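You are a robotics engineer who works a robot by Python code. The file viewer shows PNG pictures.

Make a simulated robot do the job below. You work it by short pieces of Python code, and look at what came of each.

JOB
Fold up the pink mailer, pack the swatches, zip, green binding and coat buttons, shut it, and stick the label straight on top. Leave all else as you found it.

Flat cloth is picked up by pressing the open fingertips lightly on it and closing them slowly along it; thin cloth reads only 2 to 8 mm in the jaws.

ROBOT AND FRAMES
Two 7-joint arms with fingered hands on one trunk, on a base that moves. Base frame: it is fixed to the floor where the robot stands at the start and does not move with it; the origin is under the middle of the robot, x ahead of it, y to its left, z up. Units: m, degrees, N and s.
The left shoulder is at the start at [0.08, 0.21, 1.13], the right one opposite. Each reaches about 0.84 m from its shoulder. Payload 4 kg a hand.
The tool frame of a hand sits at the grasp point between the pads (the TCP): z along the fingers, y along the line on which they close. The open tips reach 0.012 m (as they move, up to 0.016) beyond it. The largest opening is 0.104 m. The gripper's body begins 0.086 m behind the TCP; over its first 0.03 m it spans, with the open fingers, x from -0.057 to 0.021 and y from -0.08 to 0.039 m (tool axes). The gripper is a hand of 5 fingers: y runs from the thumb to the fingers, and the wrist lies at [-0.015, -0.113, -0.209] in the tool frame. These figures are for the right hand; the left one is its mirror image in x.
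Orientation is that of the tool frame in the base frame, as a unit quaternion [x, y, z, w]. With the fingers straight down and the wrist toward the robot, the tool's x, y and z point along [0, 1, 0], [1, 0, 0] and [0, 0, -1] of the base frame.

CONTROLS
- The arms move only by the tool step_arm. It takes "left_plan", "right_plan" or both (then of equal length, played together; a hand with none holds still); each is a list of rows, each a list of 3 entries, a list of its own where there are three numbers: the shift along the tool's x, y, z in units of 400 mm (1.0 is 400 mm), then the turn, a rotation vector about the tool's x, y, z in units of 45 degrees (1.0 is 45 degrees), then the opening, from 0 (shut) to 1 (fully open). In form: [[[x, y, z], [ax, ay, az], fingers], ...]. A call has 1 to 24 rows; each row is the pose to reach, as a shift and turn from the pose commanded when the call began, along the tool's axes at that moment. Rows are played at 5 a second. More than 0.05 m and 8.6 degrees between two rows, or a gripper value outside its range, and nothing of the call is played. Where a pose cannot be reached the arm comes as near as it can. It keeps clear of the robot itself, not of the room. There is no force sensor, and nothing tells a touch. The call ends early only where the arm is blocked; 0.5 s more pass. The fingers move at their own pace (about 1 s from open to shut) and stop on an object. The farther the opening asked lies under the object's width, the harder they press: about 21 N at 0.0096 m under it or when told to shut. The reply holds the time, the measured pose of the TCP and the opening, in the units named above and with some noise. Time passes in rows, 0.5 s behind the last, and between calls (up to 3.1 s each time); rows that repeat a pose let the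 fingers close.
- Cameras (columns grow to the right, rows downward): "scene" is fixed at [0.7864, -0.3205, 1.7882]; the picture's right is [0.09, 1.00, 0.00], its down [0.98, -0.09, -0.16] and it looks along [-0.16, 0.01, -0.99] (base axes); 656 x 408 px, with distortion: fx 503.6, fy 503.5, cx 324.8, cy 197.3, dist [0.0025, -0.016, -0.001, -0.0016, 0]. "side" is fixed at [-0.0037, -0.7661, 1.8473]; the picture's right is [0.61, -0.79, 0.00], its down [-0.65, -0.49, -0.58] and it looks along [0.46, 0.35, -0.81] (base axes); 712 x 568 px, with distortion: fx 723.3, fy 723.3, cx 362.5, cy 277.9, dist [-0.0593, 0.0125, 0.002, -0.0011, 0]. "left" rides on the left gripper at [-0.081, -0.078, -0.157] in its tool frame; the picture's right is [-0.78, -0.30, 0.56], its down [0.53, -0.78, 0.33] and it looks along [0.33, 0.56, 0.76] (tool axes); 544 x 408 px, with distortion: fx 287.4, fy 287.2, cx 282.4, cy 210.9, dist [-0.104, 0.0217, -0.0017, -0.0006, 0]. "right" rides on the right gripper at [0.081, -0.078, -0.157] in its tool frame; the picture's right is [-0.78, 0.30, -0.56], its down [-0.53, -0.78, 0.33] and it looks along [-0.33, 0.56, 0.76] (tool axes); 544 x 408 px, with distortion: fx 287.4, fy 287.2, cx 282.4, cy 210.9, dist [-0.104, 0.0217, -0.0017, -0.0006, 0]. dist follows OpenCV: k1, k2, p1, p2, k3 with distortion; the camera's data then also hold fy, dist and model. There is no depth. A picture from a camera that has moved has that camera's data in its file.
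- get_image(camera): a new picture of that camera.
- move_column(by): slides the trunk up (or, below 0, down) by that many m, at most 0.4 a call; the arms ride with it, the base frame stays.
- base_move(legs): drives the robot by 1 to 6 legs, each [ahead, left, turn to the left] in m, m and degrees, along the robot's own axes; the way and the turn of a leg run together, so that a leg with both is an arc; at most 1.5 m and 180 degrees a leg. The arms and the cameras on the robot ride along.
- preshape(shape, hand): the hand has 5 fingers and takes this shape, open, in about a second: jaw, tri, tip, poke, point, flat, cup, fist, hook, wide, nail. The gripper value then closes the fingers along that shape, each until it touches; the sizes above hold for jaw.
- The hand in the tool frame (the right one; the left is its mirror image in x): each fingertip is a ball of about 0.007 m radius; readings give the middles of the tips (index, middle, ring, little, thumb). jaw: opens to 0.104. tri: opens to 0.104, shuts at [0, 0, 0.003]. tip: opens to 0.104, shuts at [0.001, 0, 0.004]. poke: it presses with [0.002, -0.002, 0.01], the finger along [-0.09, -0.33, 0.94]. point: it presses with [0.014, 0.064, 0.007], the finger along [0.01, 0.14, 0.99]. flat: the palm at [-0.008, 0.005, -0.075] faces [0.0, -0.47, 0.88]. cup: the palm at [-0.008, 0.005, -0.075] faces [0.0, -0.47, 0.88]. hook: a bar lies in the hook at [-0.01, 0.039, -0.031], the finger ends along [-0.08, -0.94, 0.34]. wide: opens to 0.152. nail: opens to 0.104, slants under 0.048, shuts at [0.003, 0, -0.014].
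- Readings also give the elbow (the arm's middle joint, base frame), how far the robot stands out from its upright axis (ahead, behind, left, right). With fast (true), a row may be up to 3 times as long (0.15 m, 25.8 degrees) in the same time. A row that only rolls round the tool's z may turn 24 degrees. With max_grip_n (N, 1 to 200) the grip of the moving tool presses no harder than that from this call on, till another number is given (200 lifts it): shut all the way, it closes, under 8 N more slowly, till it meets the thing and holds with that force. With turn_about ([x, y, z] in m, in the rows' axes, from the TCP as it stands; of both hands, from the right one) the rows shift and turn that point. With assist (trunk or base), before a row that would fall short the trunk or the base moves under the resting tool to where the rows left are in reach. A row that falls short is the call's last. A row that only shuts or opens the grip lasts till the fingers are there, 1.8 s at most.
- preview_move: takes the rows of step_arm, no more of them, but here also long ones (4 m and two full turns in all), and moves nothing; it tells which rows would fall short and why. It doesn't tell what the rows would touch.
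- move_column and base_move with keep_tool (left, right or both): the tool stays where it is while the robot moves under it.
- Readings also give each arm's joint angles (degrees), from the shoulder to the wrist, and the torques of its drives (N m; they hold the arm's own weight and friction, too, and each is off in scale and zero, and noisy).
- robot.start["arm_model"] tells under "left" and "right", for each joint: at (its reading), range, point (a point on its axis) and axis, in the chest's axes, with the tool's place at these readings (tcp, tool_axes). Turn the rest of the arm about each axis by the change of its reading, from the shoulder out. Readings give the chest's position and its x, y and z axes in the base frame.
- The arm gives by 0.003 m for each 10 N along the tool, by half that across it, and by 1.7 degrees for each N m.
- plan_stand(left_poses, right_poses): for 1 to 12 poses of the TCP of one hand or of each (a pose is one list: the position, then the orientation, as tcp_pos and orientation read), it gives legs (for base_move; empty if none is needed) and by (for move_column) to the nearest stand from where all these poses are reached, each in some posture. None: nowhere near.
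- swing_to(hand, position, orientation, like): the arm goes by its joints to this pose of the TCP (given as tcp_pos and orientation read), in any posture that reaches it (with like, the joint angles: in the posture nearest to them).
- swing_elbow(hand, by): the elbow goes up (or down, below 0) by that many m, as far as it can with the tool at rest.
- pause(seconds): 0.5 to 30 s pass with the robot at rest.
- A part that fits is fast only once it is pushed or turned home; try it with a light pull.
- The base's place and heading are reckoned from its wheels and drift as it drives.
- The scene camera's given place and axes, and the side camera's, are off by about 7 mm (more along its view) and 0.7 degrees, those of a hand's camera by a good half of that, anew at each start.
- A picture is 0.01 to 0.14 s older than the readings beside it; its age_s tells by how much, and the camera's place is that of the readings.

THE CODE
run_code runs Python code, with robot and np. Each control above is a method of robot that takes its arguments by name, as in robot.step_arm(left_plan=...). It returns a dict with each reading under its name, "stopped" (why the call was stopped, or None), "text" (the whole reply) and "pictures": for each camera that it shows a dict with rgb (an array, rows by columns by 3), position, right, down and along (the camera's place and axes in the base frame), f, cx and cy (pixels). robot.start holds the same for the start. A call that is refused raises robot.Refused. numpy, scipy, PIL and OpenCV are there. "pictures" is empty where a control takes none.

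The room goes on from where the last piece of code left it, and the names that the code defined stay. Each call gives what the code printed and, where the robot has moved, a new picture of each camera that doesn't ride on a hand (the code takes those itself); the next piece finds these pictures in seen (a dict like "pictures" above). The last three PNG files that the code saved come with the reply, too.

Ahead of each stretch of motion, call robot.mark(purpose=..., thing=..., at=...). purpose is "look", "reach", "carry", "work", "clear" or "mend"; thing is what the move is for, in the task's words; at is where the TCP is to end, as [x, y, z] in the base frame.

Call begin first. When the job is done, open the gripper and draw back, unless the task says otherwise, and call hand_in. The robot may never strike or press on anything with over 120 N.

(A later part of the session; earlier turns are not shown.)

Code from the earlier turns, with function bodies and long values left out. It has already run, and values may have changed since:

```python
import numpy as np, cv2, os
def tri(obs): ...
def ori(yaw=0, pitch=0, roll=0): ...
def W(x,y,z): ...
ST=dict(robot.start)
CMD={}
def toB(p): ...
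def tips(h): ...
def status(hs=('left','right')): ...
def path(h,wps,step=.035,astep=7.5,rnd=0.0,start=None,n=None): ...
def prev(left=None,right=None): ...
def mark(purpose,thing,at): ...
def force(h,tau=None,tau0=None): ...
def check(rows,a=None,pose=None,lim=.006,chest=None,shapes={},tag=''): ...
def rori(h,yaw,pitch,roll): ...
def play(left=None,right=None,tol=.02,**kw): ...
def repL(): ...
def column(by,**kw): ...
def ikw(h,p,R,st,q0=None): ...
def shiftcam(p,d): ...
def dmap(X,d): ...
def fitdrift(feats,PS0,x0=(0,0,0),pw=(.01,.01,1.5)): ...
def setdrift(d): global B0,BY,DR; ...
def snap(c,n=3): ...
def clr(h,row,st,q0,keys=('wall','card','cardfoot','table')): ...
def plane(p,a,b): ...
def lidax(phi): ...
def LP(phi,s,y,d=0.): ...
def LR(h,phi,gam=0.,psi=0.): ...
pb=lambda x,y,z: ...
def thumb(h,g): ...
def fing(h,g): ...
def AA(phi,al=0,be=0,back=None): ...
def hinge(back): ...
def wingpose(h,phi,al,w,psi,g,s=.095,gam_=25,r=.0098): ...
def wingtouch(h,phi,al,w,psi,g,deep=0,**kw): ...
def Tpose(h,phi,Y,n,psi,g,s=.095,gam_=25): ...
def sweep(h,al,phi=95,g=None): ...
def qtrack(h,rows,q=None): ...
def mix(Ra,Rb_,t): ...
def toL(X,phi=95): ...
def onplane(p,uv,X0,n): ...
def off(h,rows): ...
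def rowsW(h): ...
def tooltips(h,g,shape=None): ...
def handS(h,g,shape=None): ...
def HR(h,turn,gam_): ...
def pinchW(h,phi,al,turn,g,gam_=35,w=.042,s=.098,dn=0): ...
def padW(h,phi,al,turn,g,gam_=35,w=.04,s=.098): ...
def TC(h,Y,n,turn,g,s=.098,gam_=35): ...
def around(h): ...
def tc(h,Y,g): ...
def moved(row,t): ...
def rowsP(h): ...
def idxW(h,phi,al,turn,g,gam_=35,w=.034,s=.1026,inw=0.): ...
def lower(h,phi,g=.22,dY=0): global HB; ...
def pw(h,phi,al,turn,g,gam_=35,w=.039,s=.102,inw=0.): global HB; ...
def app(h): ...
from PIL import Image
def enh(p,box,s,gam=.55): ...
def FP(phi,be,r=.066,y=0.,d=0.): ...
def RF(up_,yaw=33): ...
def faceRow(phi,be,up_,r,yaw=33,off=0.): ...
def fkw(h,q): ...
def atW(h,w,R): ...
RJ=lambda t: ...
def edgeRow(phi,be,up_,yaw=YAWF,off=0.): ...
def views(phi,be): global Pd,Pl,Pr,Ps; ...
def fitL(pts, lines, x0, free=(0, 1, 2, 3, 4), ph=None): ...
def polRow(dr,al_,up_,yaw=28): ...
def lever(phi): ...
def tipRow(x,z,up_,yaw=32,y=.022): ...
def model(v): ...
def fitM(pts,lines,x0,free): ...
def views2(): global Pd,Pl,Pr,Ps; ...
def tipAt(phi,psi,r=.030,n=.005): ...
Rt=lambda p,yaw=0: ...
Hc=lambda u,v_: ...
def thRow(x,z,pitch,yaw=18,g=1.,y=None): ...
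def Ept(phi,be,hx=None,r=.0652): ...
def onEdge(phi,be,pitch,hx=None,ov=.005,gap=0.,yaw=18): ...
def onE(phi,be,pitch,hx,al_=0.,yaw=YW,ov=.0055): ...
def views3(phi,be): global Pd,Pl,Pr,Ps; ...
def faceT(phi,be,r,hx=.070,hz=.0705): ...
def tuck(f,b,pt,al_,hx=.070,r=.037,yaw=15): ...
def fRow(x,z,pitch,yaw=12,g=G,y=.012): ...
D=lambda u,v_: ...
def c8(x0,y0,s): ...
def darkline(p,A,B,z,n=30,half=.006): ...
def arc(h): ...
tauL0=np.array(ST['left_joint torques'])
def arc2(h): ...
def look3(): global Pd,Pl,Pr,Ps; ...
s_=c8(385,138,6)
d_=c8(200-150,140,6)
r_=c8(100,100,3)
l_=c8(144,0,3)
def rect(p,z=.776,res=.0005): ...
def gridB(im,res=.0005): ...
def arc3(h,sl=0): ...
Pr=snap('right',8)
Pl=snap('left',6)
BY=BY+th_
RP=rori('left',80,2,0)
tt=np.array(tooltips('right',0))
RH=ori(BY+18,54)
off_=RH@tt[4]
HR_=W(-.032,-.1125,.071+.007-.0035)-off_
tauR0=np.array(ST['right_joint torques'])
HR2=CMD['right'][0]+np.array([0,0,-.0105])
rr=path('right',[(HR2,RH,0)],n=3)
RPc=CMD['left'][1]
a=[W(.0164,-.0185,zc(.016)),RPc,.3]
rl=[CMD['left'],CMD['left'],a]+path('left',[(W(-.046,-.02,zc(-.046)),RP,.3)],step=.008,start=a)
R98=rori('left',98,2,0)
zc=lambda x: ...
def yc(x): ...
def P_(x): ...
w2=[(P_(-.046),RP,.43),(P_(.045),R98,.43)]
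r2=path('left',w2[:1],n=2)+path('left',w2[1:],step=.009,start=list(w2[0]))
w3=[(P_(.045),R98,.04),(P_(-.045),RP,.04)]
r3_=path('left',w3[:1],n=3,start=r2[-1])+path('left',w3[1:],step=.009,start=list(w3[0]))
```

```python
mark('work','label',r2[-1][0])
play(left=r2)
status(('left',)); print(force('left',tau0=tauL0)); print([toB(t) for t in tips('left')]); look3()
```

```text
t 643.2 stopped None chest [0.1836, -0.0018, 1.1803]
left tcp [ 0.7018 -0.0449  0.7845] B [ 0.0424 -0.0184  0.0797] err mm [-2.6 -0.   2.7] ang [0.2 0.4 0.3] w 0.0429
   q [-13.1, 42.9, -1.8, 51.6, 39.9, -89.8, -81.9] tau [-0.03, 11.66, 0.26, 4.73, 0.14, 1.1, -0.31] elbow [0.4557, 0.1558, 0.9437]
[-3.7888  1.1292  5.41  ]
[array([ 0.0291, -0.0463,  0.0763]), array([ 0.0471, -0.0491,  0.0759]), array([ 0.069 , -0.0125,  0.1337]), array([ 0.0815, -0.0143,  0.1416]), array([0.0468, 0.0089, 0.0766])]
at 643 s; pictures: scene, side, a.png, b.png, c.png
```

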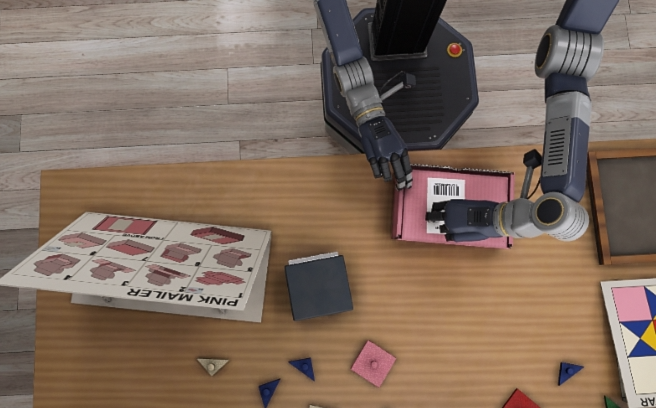

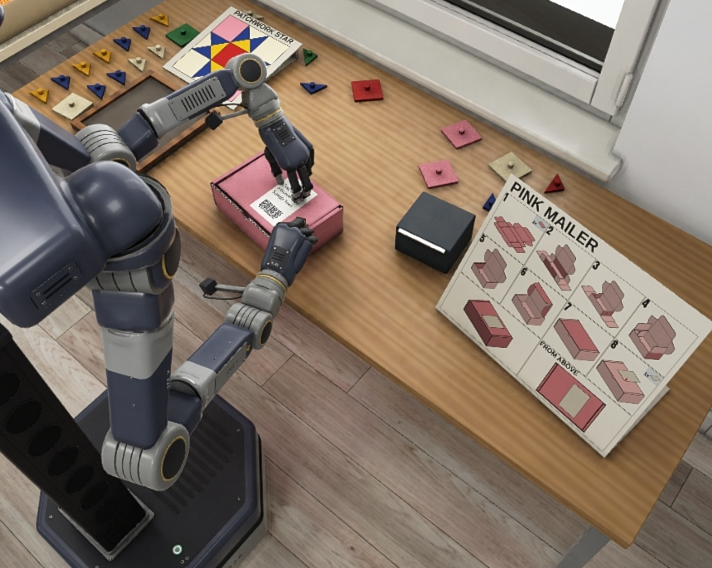

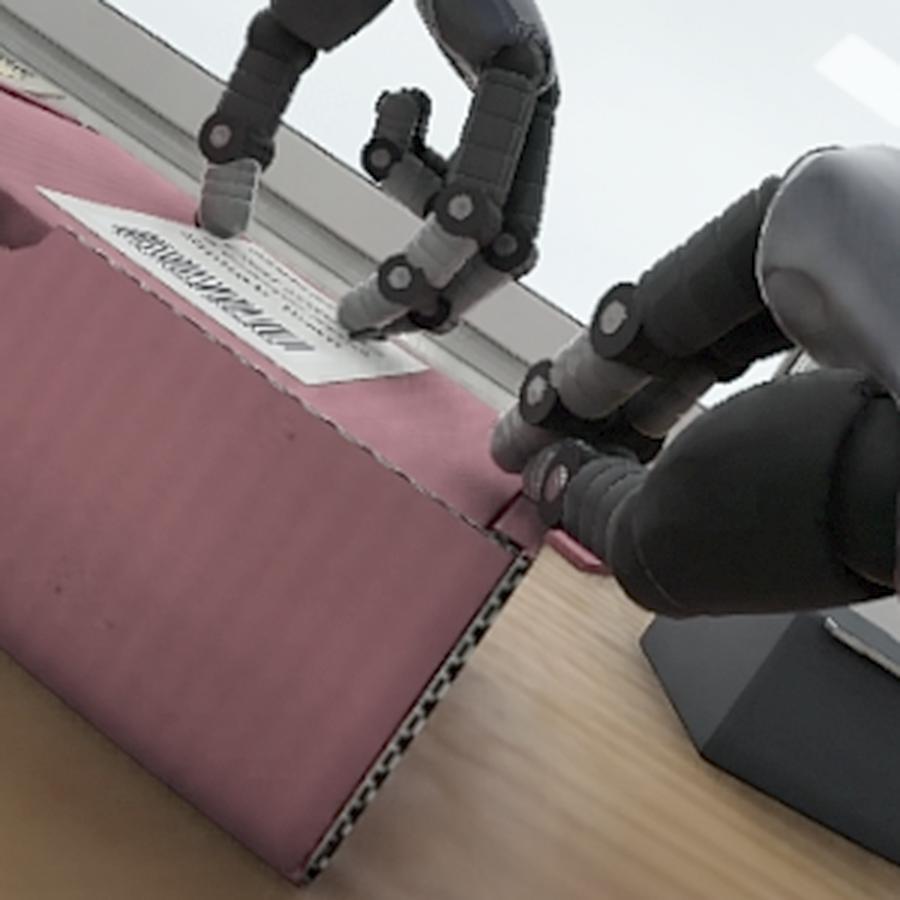

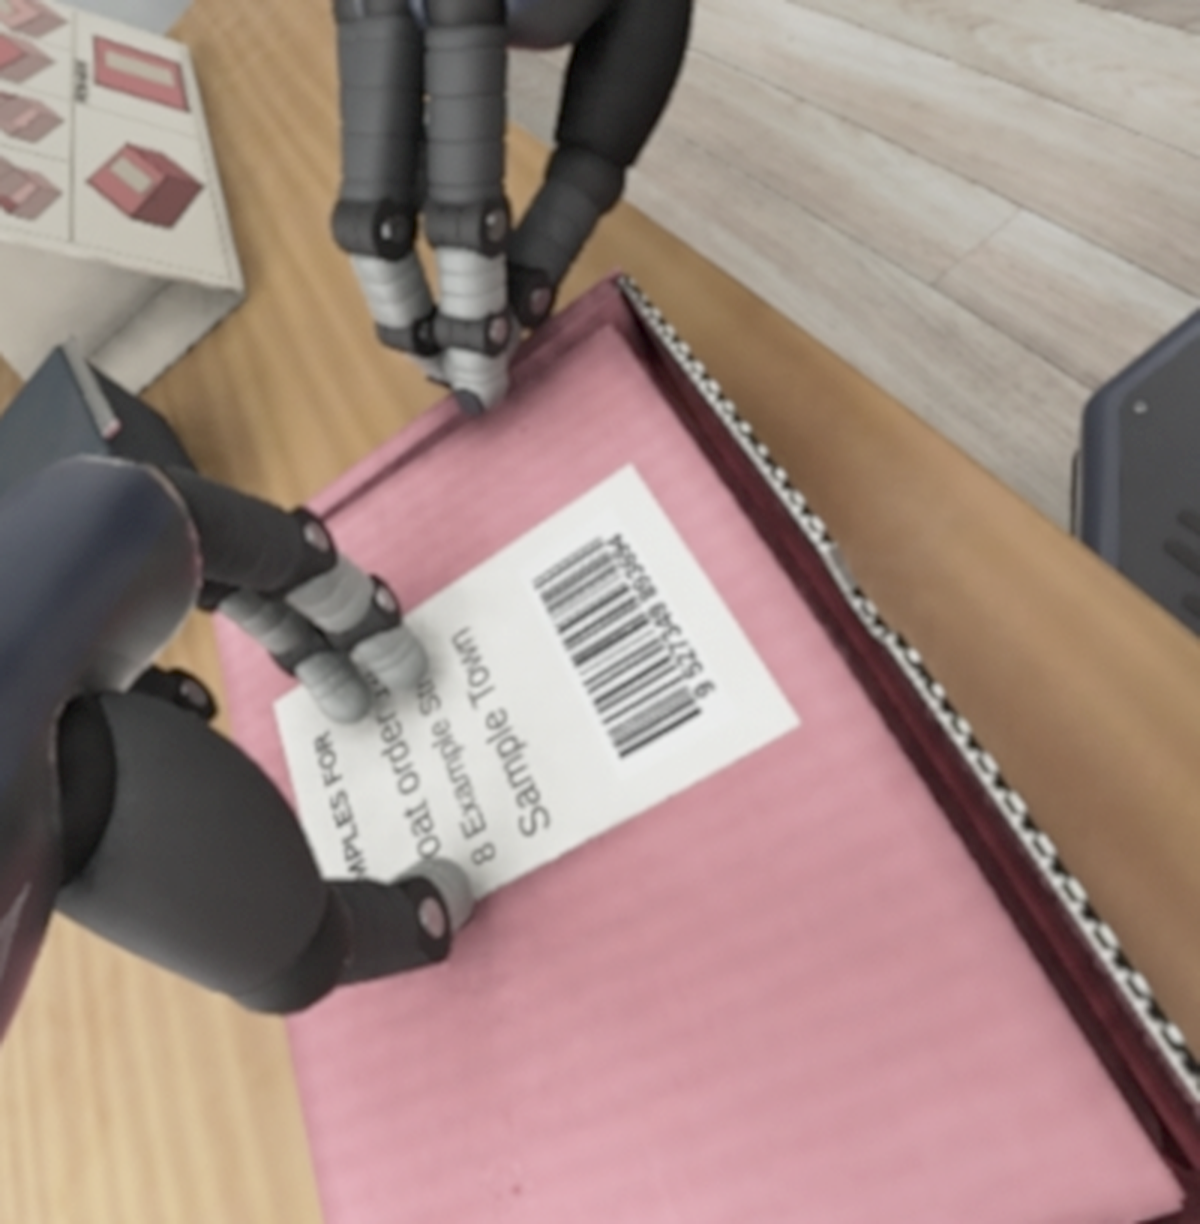

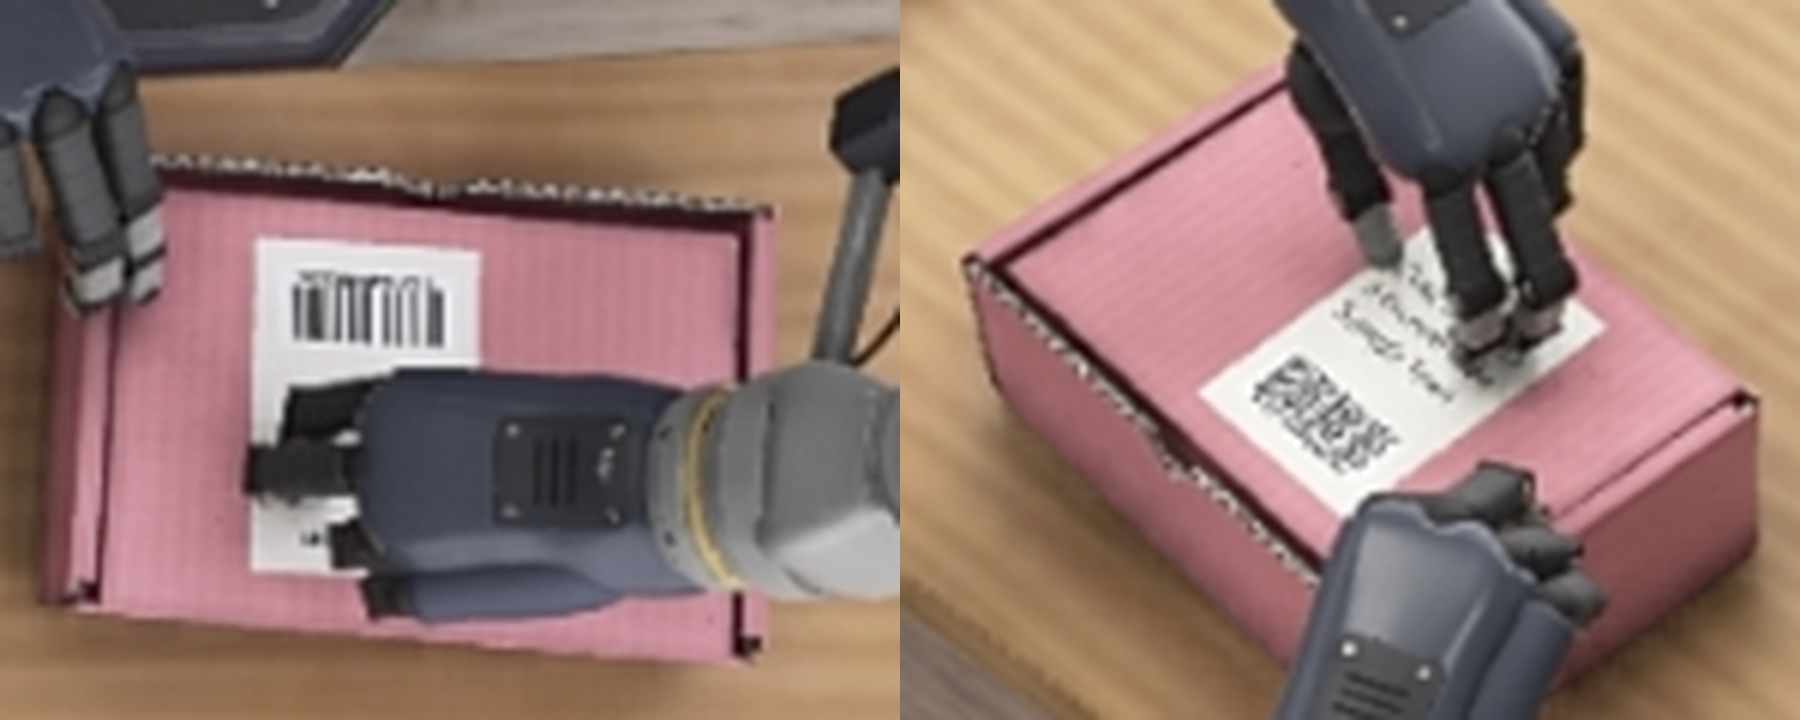

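```python
Ps=snap('scene',6); Pd=snap('side',6)
for k,o in {'labFR':[(Ps,s_(256,238)),(Pr,r_(304,385))],'labFL':[(Ps,s_(481,251)),(Pd,d_(1198,387))],'labRR':[(Ps,s_(251,570)),(Pd,d_(1608,326))],'boxFL':[(Ps,s_(770,212)),(Pd,d_(970,260))],'boxRR':[(Ps,s_(88,588)),(Pd,d_(1743,398))],'lidFL':[(Ps,s_(737,236)),(Pd,d_(1008,276))]}.items():
    X,res=tri(o); print(k,toB(X),res)
print('boxFR',toB(tri([(Pl,l_(620,278)),(Pr,r_(527,555))])[0]))
Image.fromarray(enh(Ps,(385,152,525,256),10,.8)).save('a.png')
Image.fromarray(enh(Pd,(204,145,350,260),10,.8)).save('b.png')
Image.fromarray(enh(Pl,(0,0,544,408),2,.7)).save('c.png')
```

```text
labFR [-0.0419 -0.057   0.0661] [array([ 0.5, -0.1]), array([1. , 1.1])]
labFL [-0.0321  0.0173  0.0698] [array([-0.1,  0. ]), array([-0.1, -0.1])]
labRR [ 0.0721 -0.0709  0.0722] [array([-0., -0.]), array([-0.1, -0.1])]
boxFL [-0.04    0.1173  0.0696] [array([-0.1,  0.1]), array([-0.2, -0.1])]
boxRR [ 0.0754 -0.1264  0.0735] [array([-0.2,  0.1]), array([-0.3, -0.1])]
lidFL [-0.0334  0.1074  0.063 ] [array([-0.2,  0.1]), array([-0.2, -0.1])]
boxFR [-0.0688 -0.1103  0.0693]
at 643 s; pictures: a.png, b.png, c.png
```

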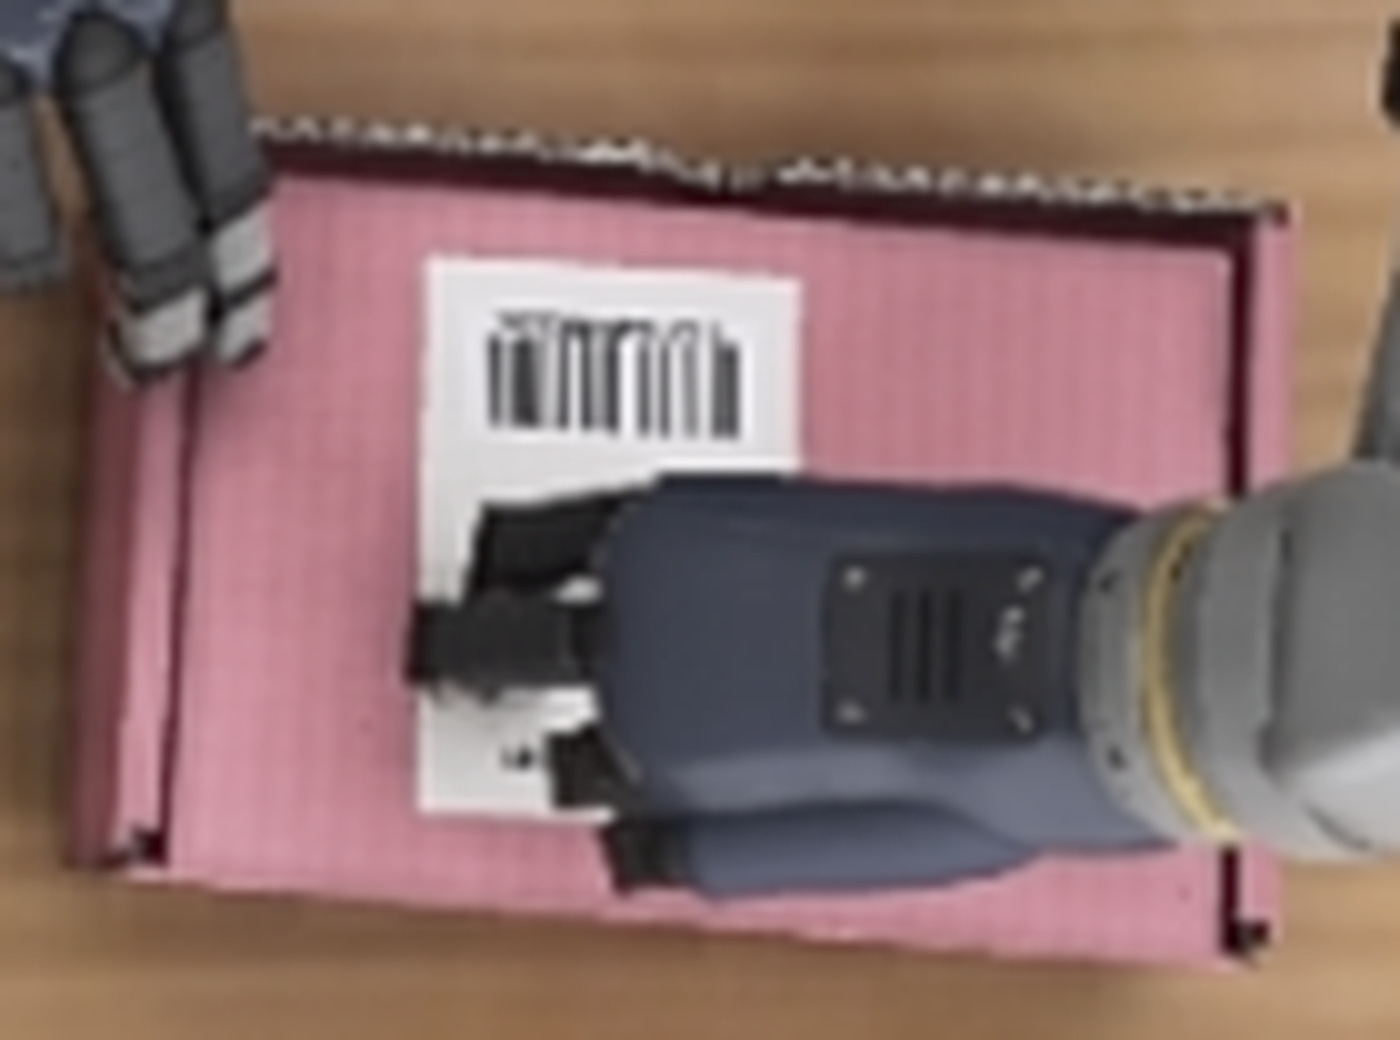

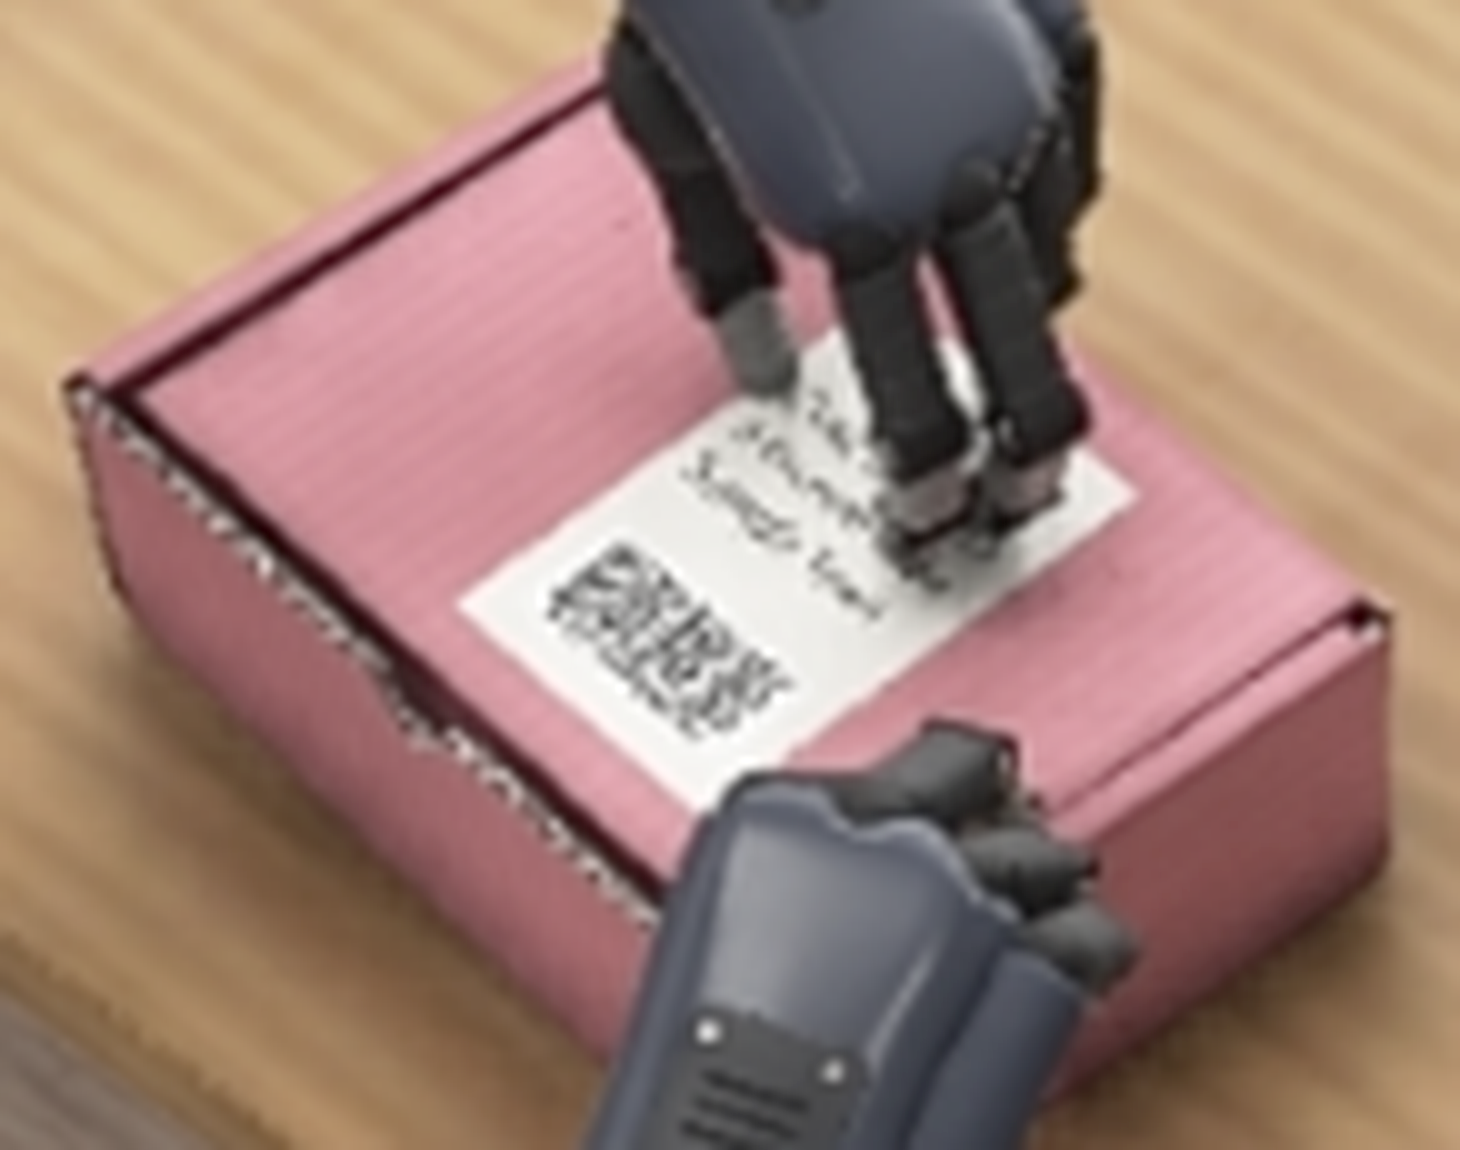

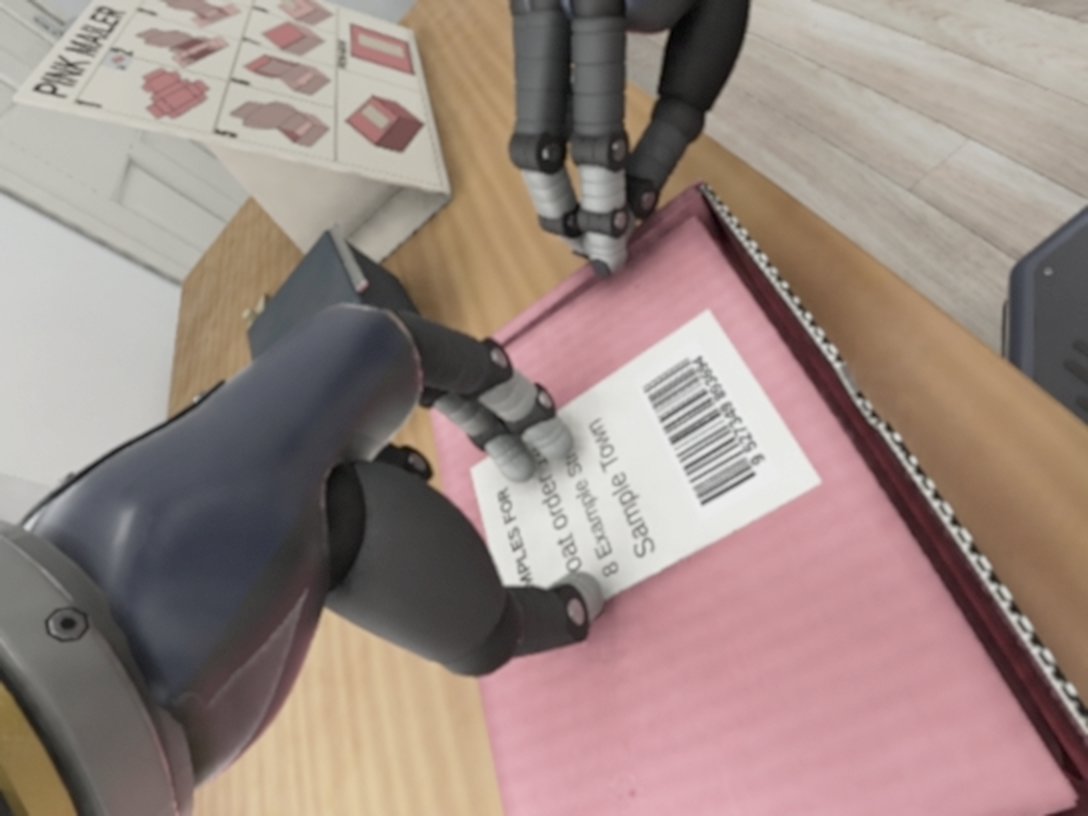

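```python
B0=W(.0205,-.006,0); BY=BY-7.2; print(B0,BY)
print(toB(CMD['left'][0]),toB(CMD['right'][0]))
Rf=rori('left',78,2,0)
zc=lambda x:.0725+(x+.046)*.04
a=[W(.022,-.016,zc(.022)),mix(CMD['left'][1],Rf,.2),.06]
rl=path('left',[a],n=3)+path('left',[(W(-.042,-.02,zc(-.042)),Rf,.06)],step=.008,start=a)
check({'left':rl[-1],'right':CMD['right']},lim=.02); print(qtrack('left',rl)[-1])
mark('mend','pink mailer',rl[-1][0])
play(left=rl)
status(); print(force('left',tau0=tauL0),force('right',tau0=tauR0)); print([toB(t) for t in tips('left')]); look3()
```

```text
[ 0.6806 -0.0315  0.7048] -10.078652376797551
[ 0.0258 -0.009   0.077 ] [-0.0367 -0.1113  0.0722]
 hands middle-index 34
[-15, 25, -2, 78, 37, -87, -65]
t 646.1 stopped None chest [0.1852, -0.0009, 1.1786]
left tcp [ 0.6361 -0.0444  0.7809] B [-0.0415 -0.0205  0.0761] err mm [ 0.4 -0.6  3.4] ang [-0.2 -0.2  0.3] w 0.0245
   q [-16.0, 24.7, -1.0, 78.4, 36.5, -87.0, -65.3] tau [-1.54, 5.94, -0.91, 2.87, 0.42, -1.01, 0.14] elbow [0.375, 0.172, 0.9002]
right tcp [ 0.6253 -0.1348  0.7794] B [-0.0363 -0.1114  0.0746] err mm [ 0.3 -0.2  2.4] ang [ 0.3 -0.  -0.1] w 0.0001
   q [-33.9, -25.2, 15.1, 89.8, 7.0, 25.6, 0.2] tau [0.12, -0.52, 1.1, 4.99, 0.08, 0.17, -0.01] elbow [0.1256, -0.2859, 0.9162]
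[ 5.8866 -0.5436  9.108 ] [-1.3067 -0.8785  3.7932]
[array([-0.0459, -0.036 ,  0.0741]), array([-0.0287, -0.0354,  0.0757]), array([-0.0192, -0.0077,  0.1416]), array([-0.0079, -0.0044,  0.1457]), array([-0.0408, -0.0113,  0.076 ])]
at 646 s; pictures: scene, side, a.png, b.png, c.png
```

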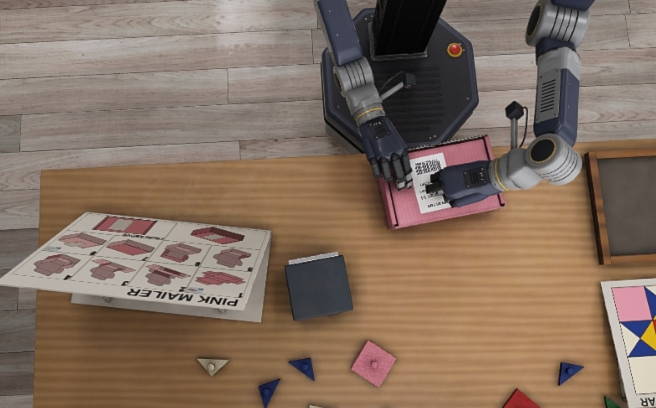

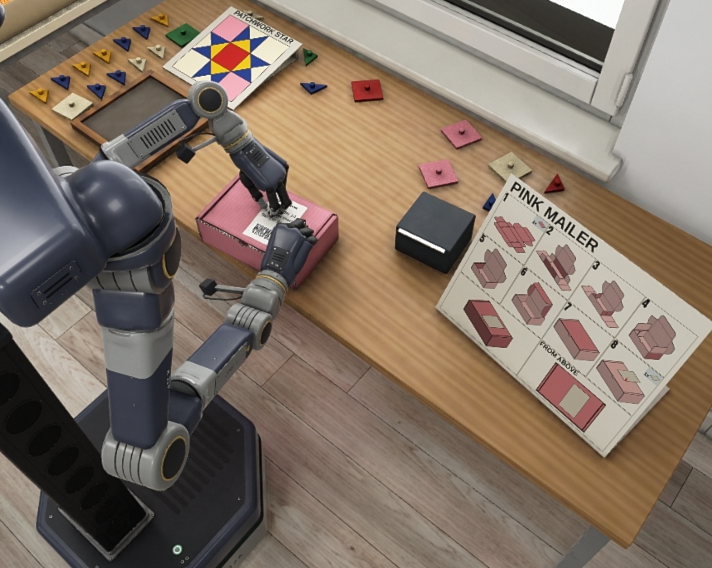

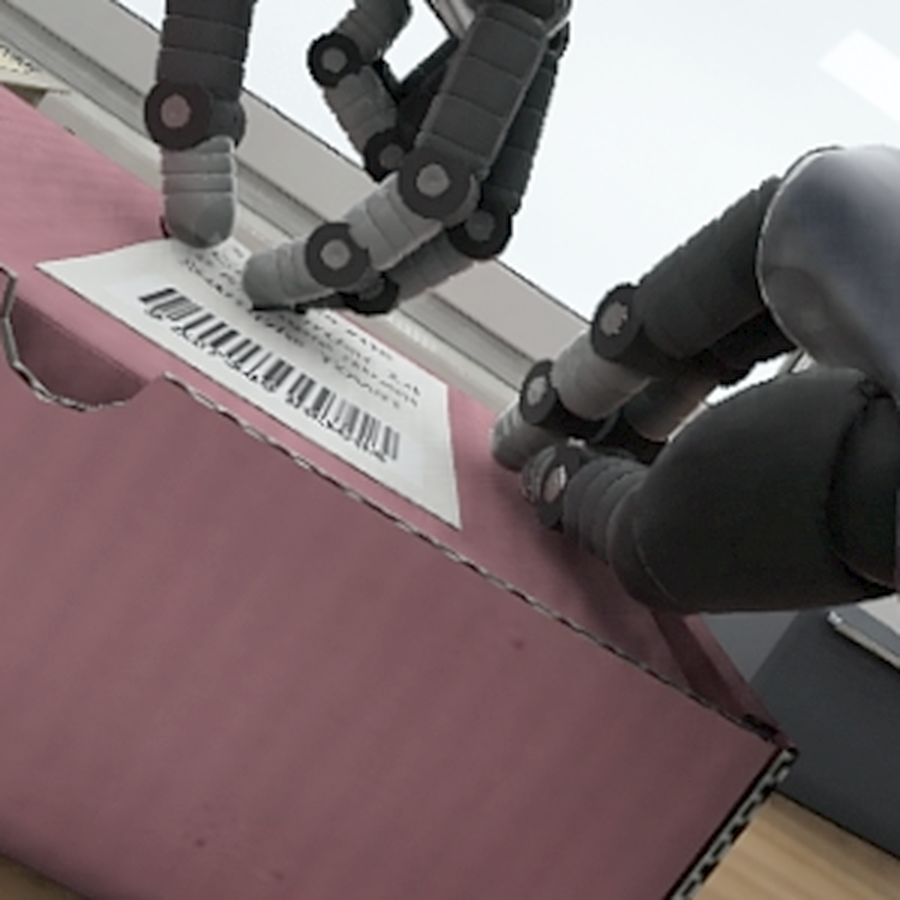

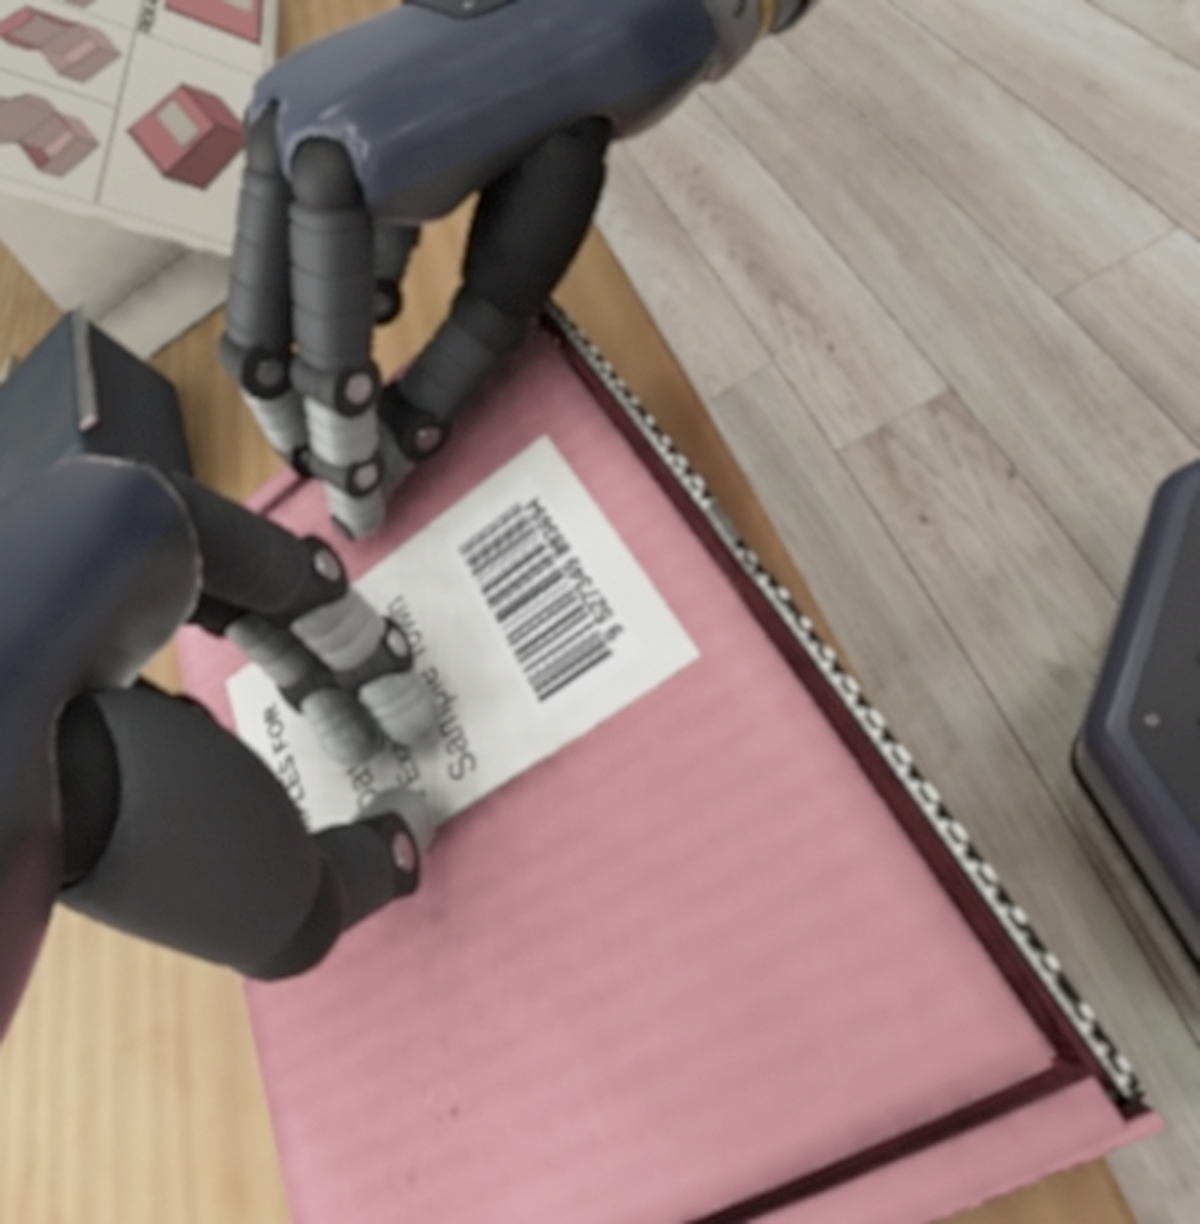

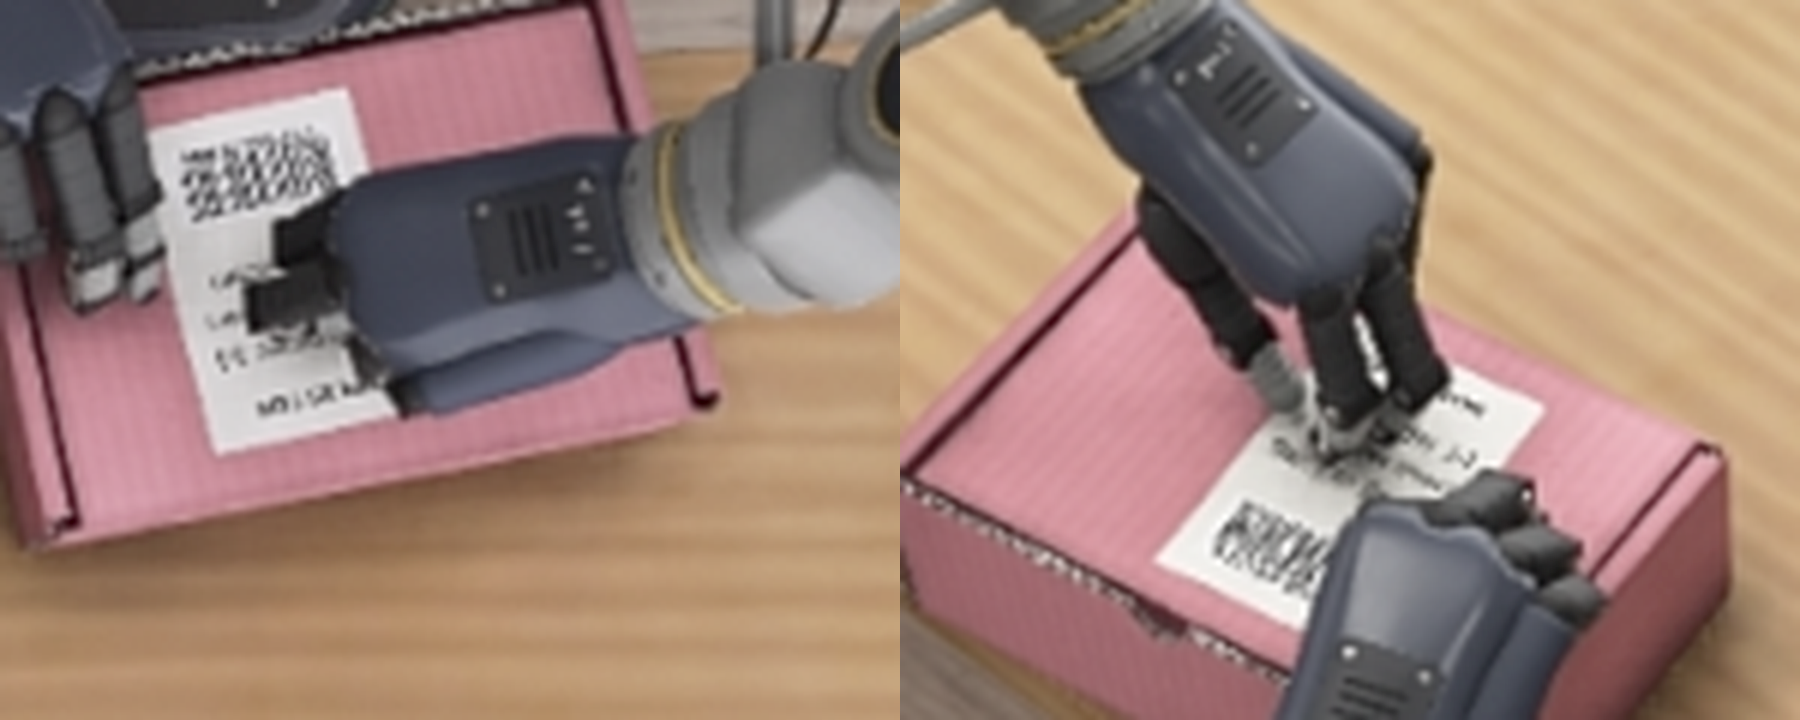

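```python
Ps=snap('scene',6); Pd=snap('side',6)
Image.fromarray(enh(Ps,(365,125,525,245),9,.8)).save('a.png')
Image.fromarray(enh(Pd,(185,165,355,300),8,.8)).save('b.png')
Image.fromarray(enh(Pl,(200,180,360,320),7,.9)).save('c.png')
```

```text
at 646 s; pictures: a.png, b.png, c.png
```

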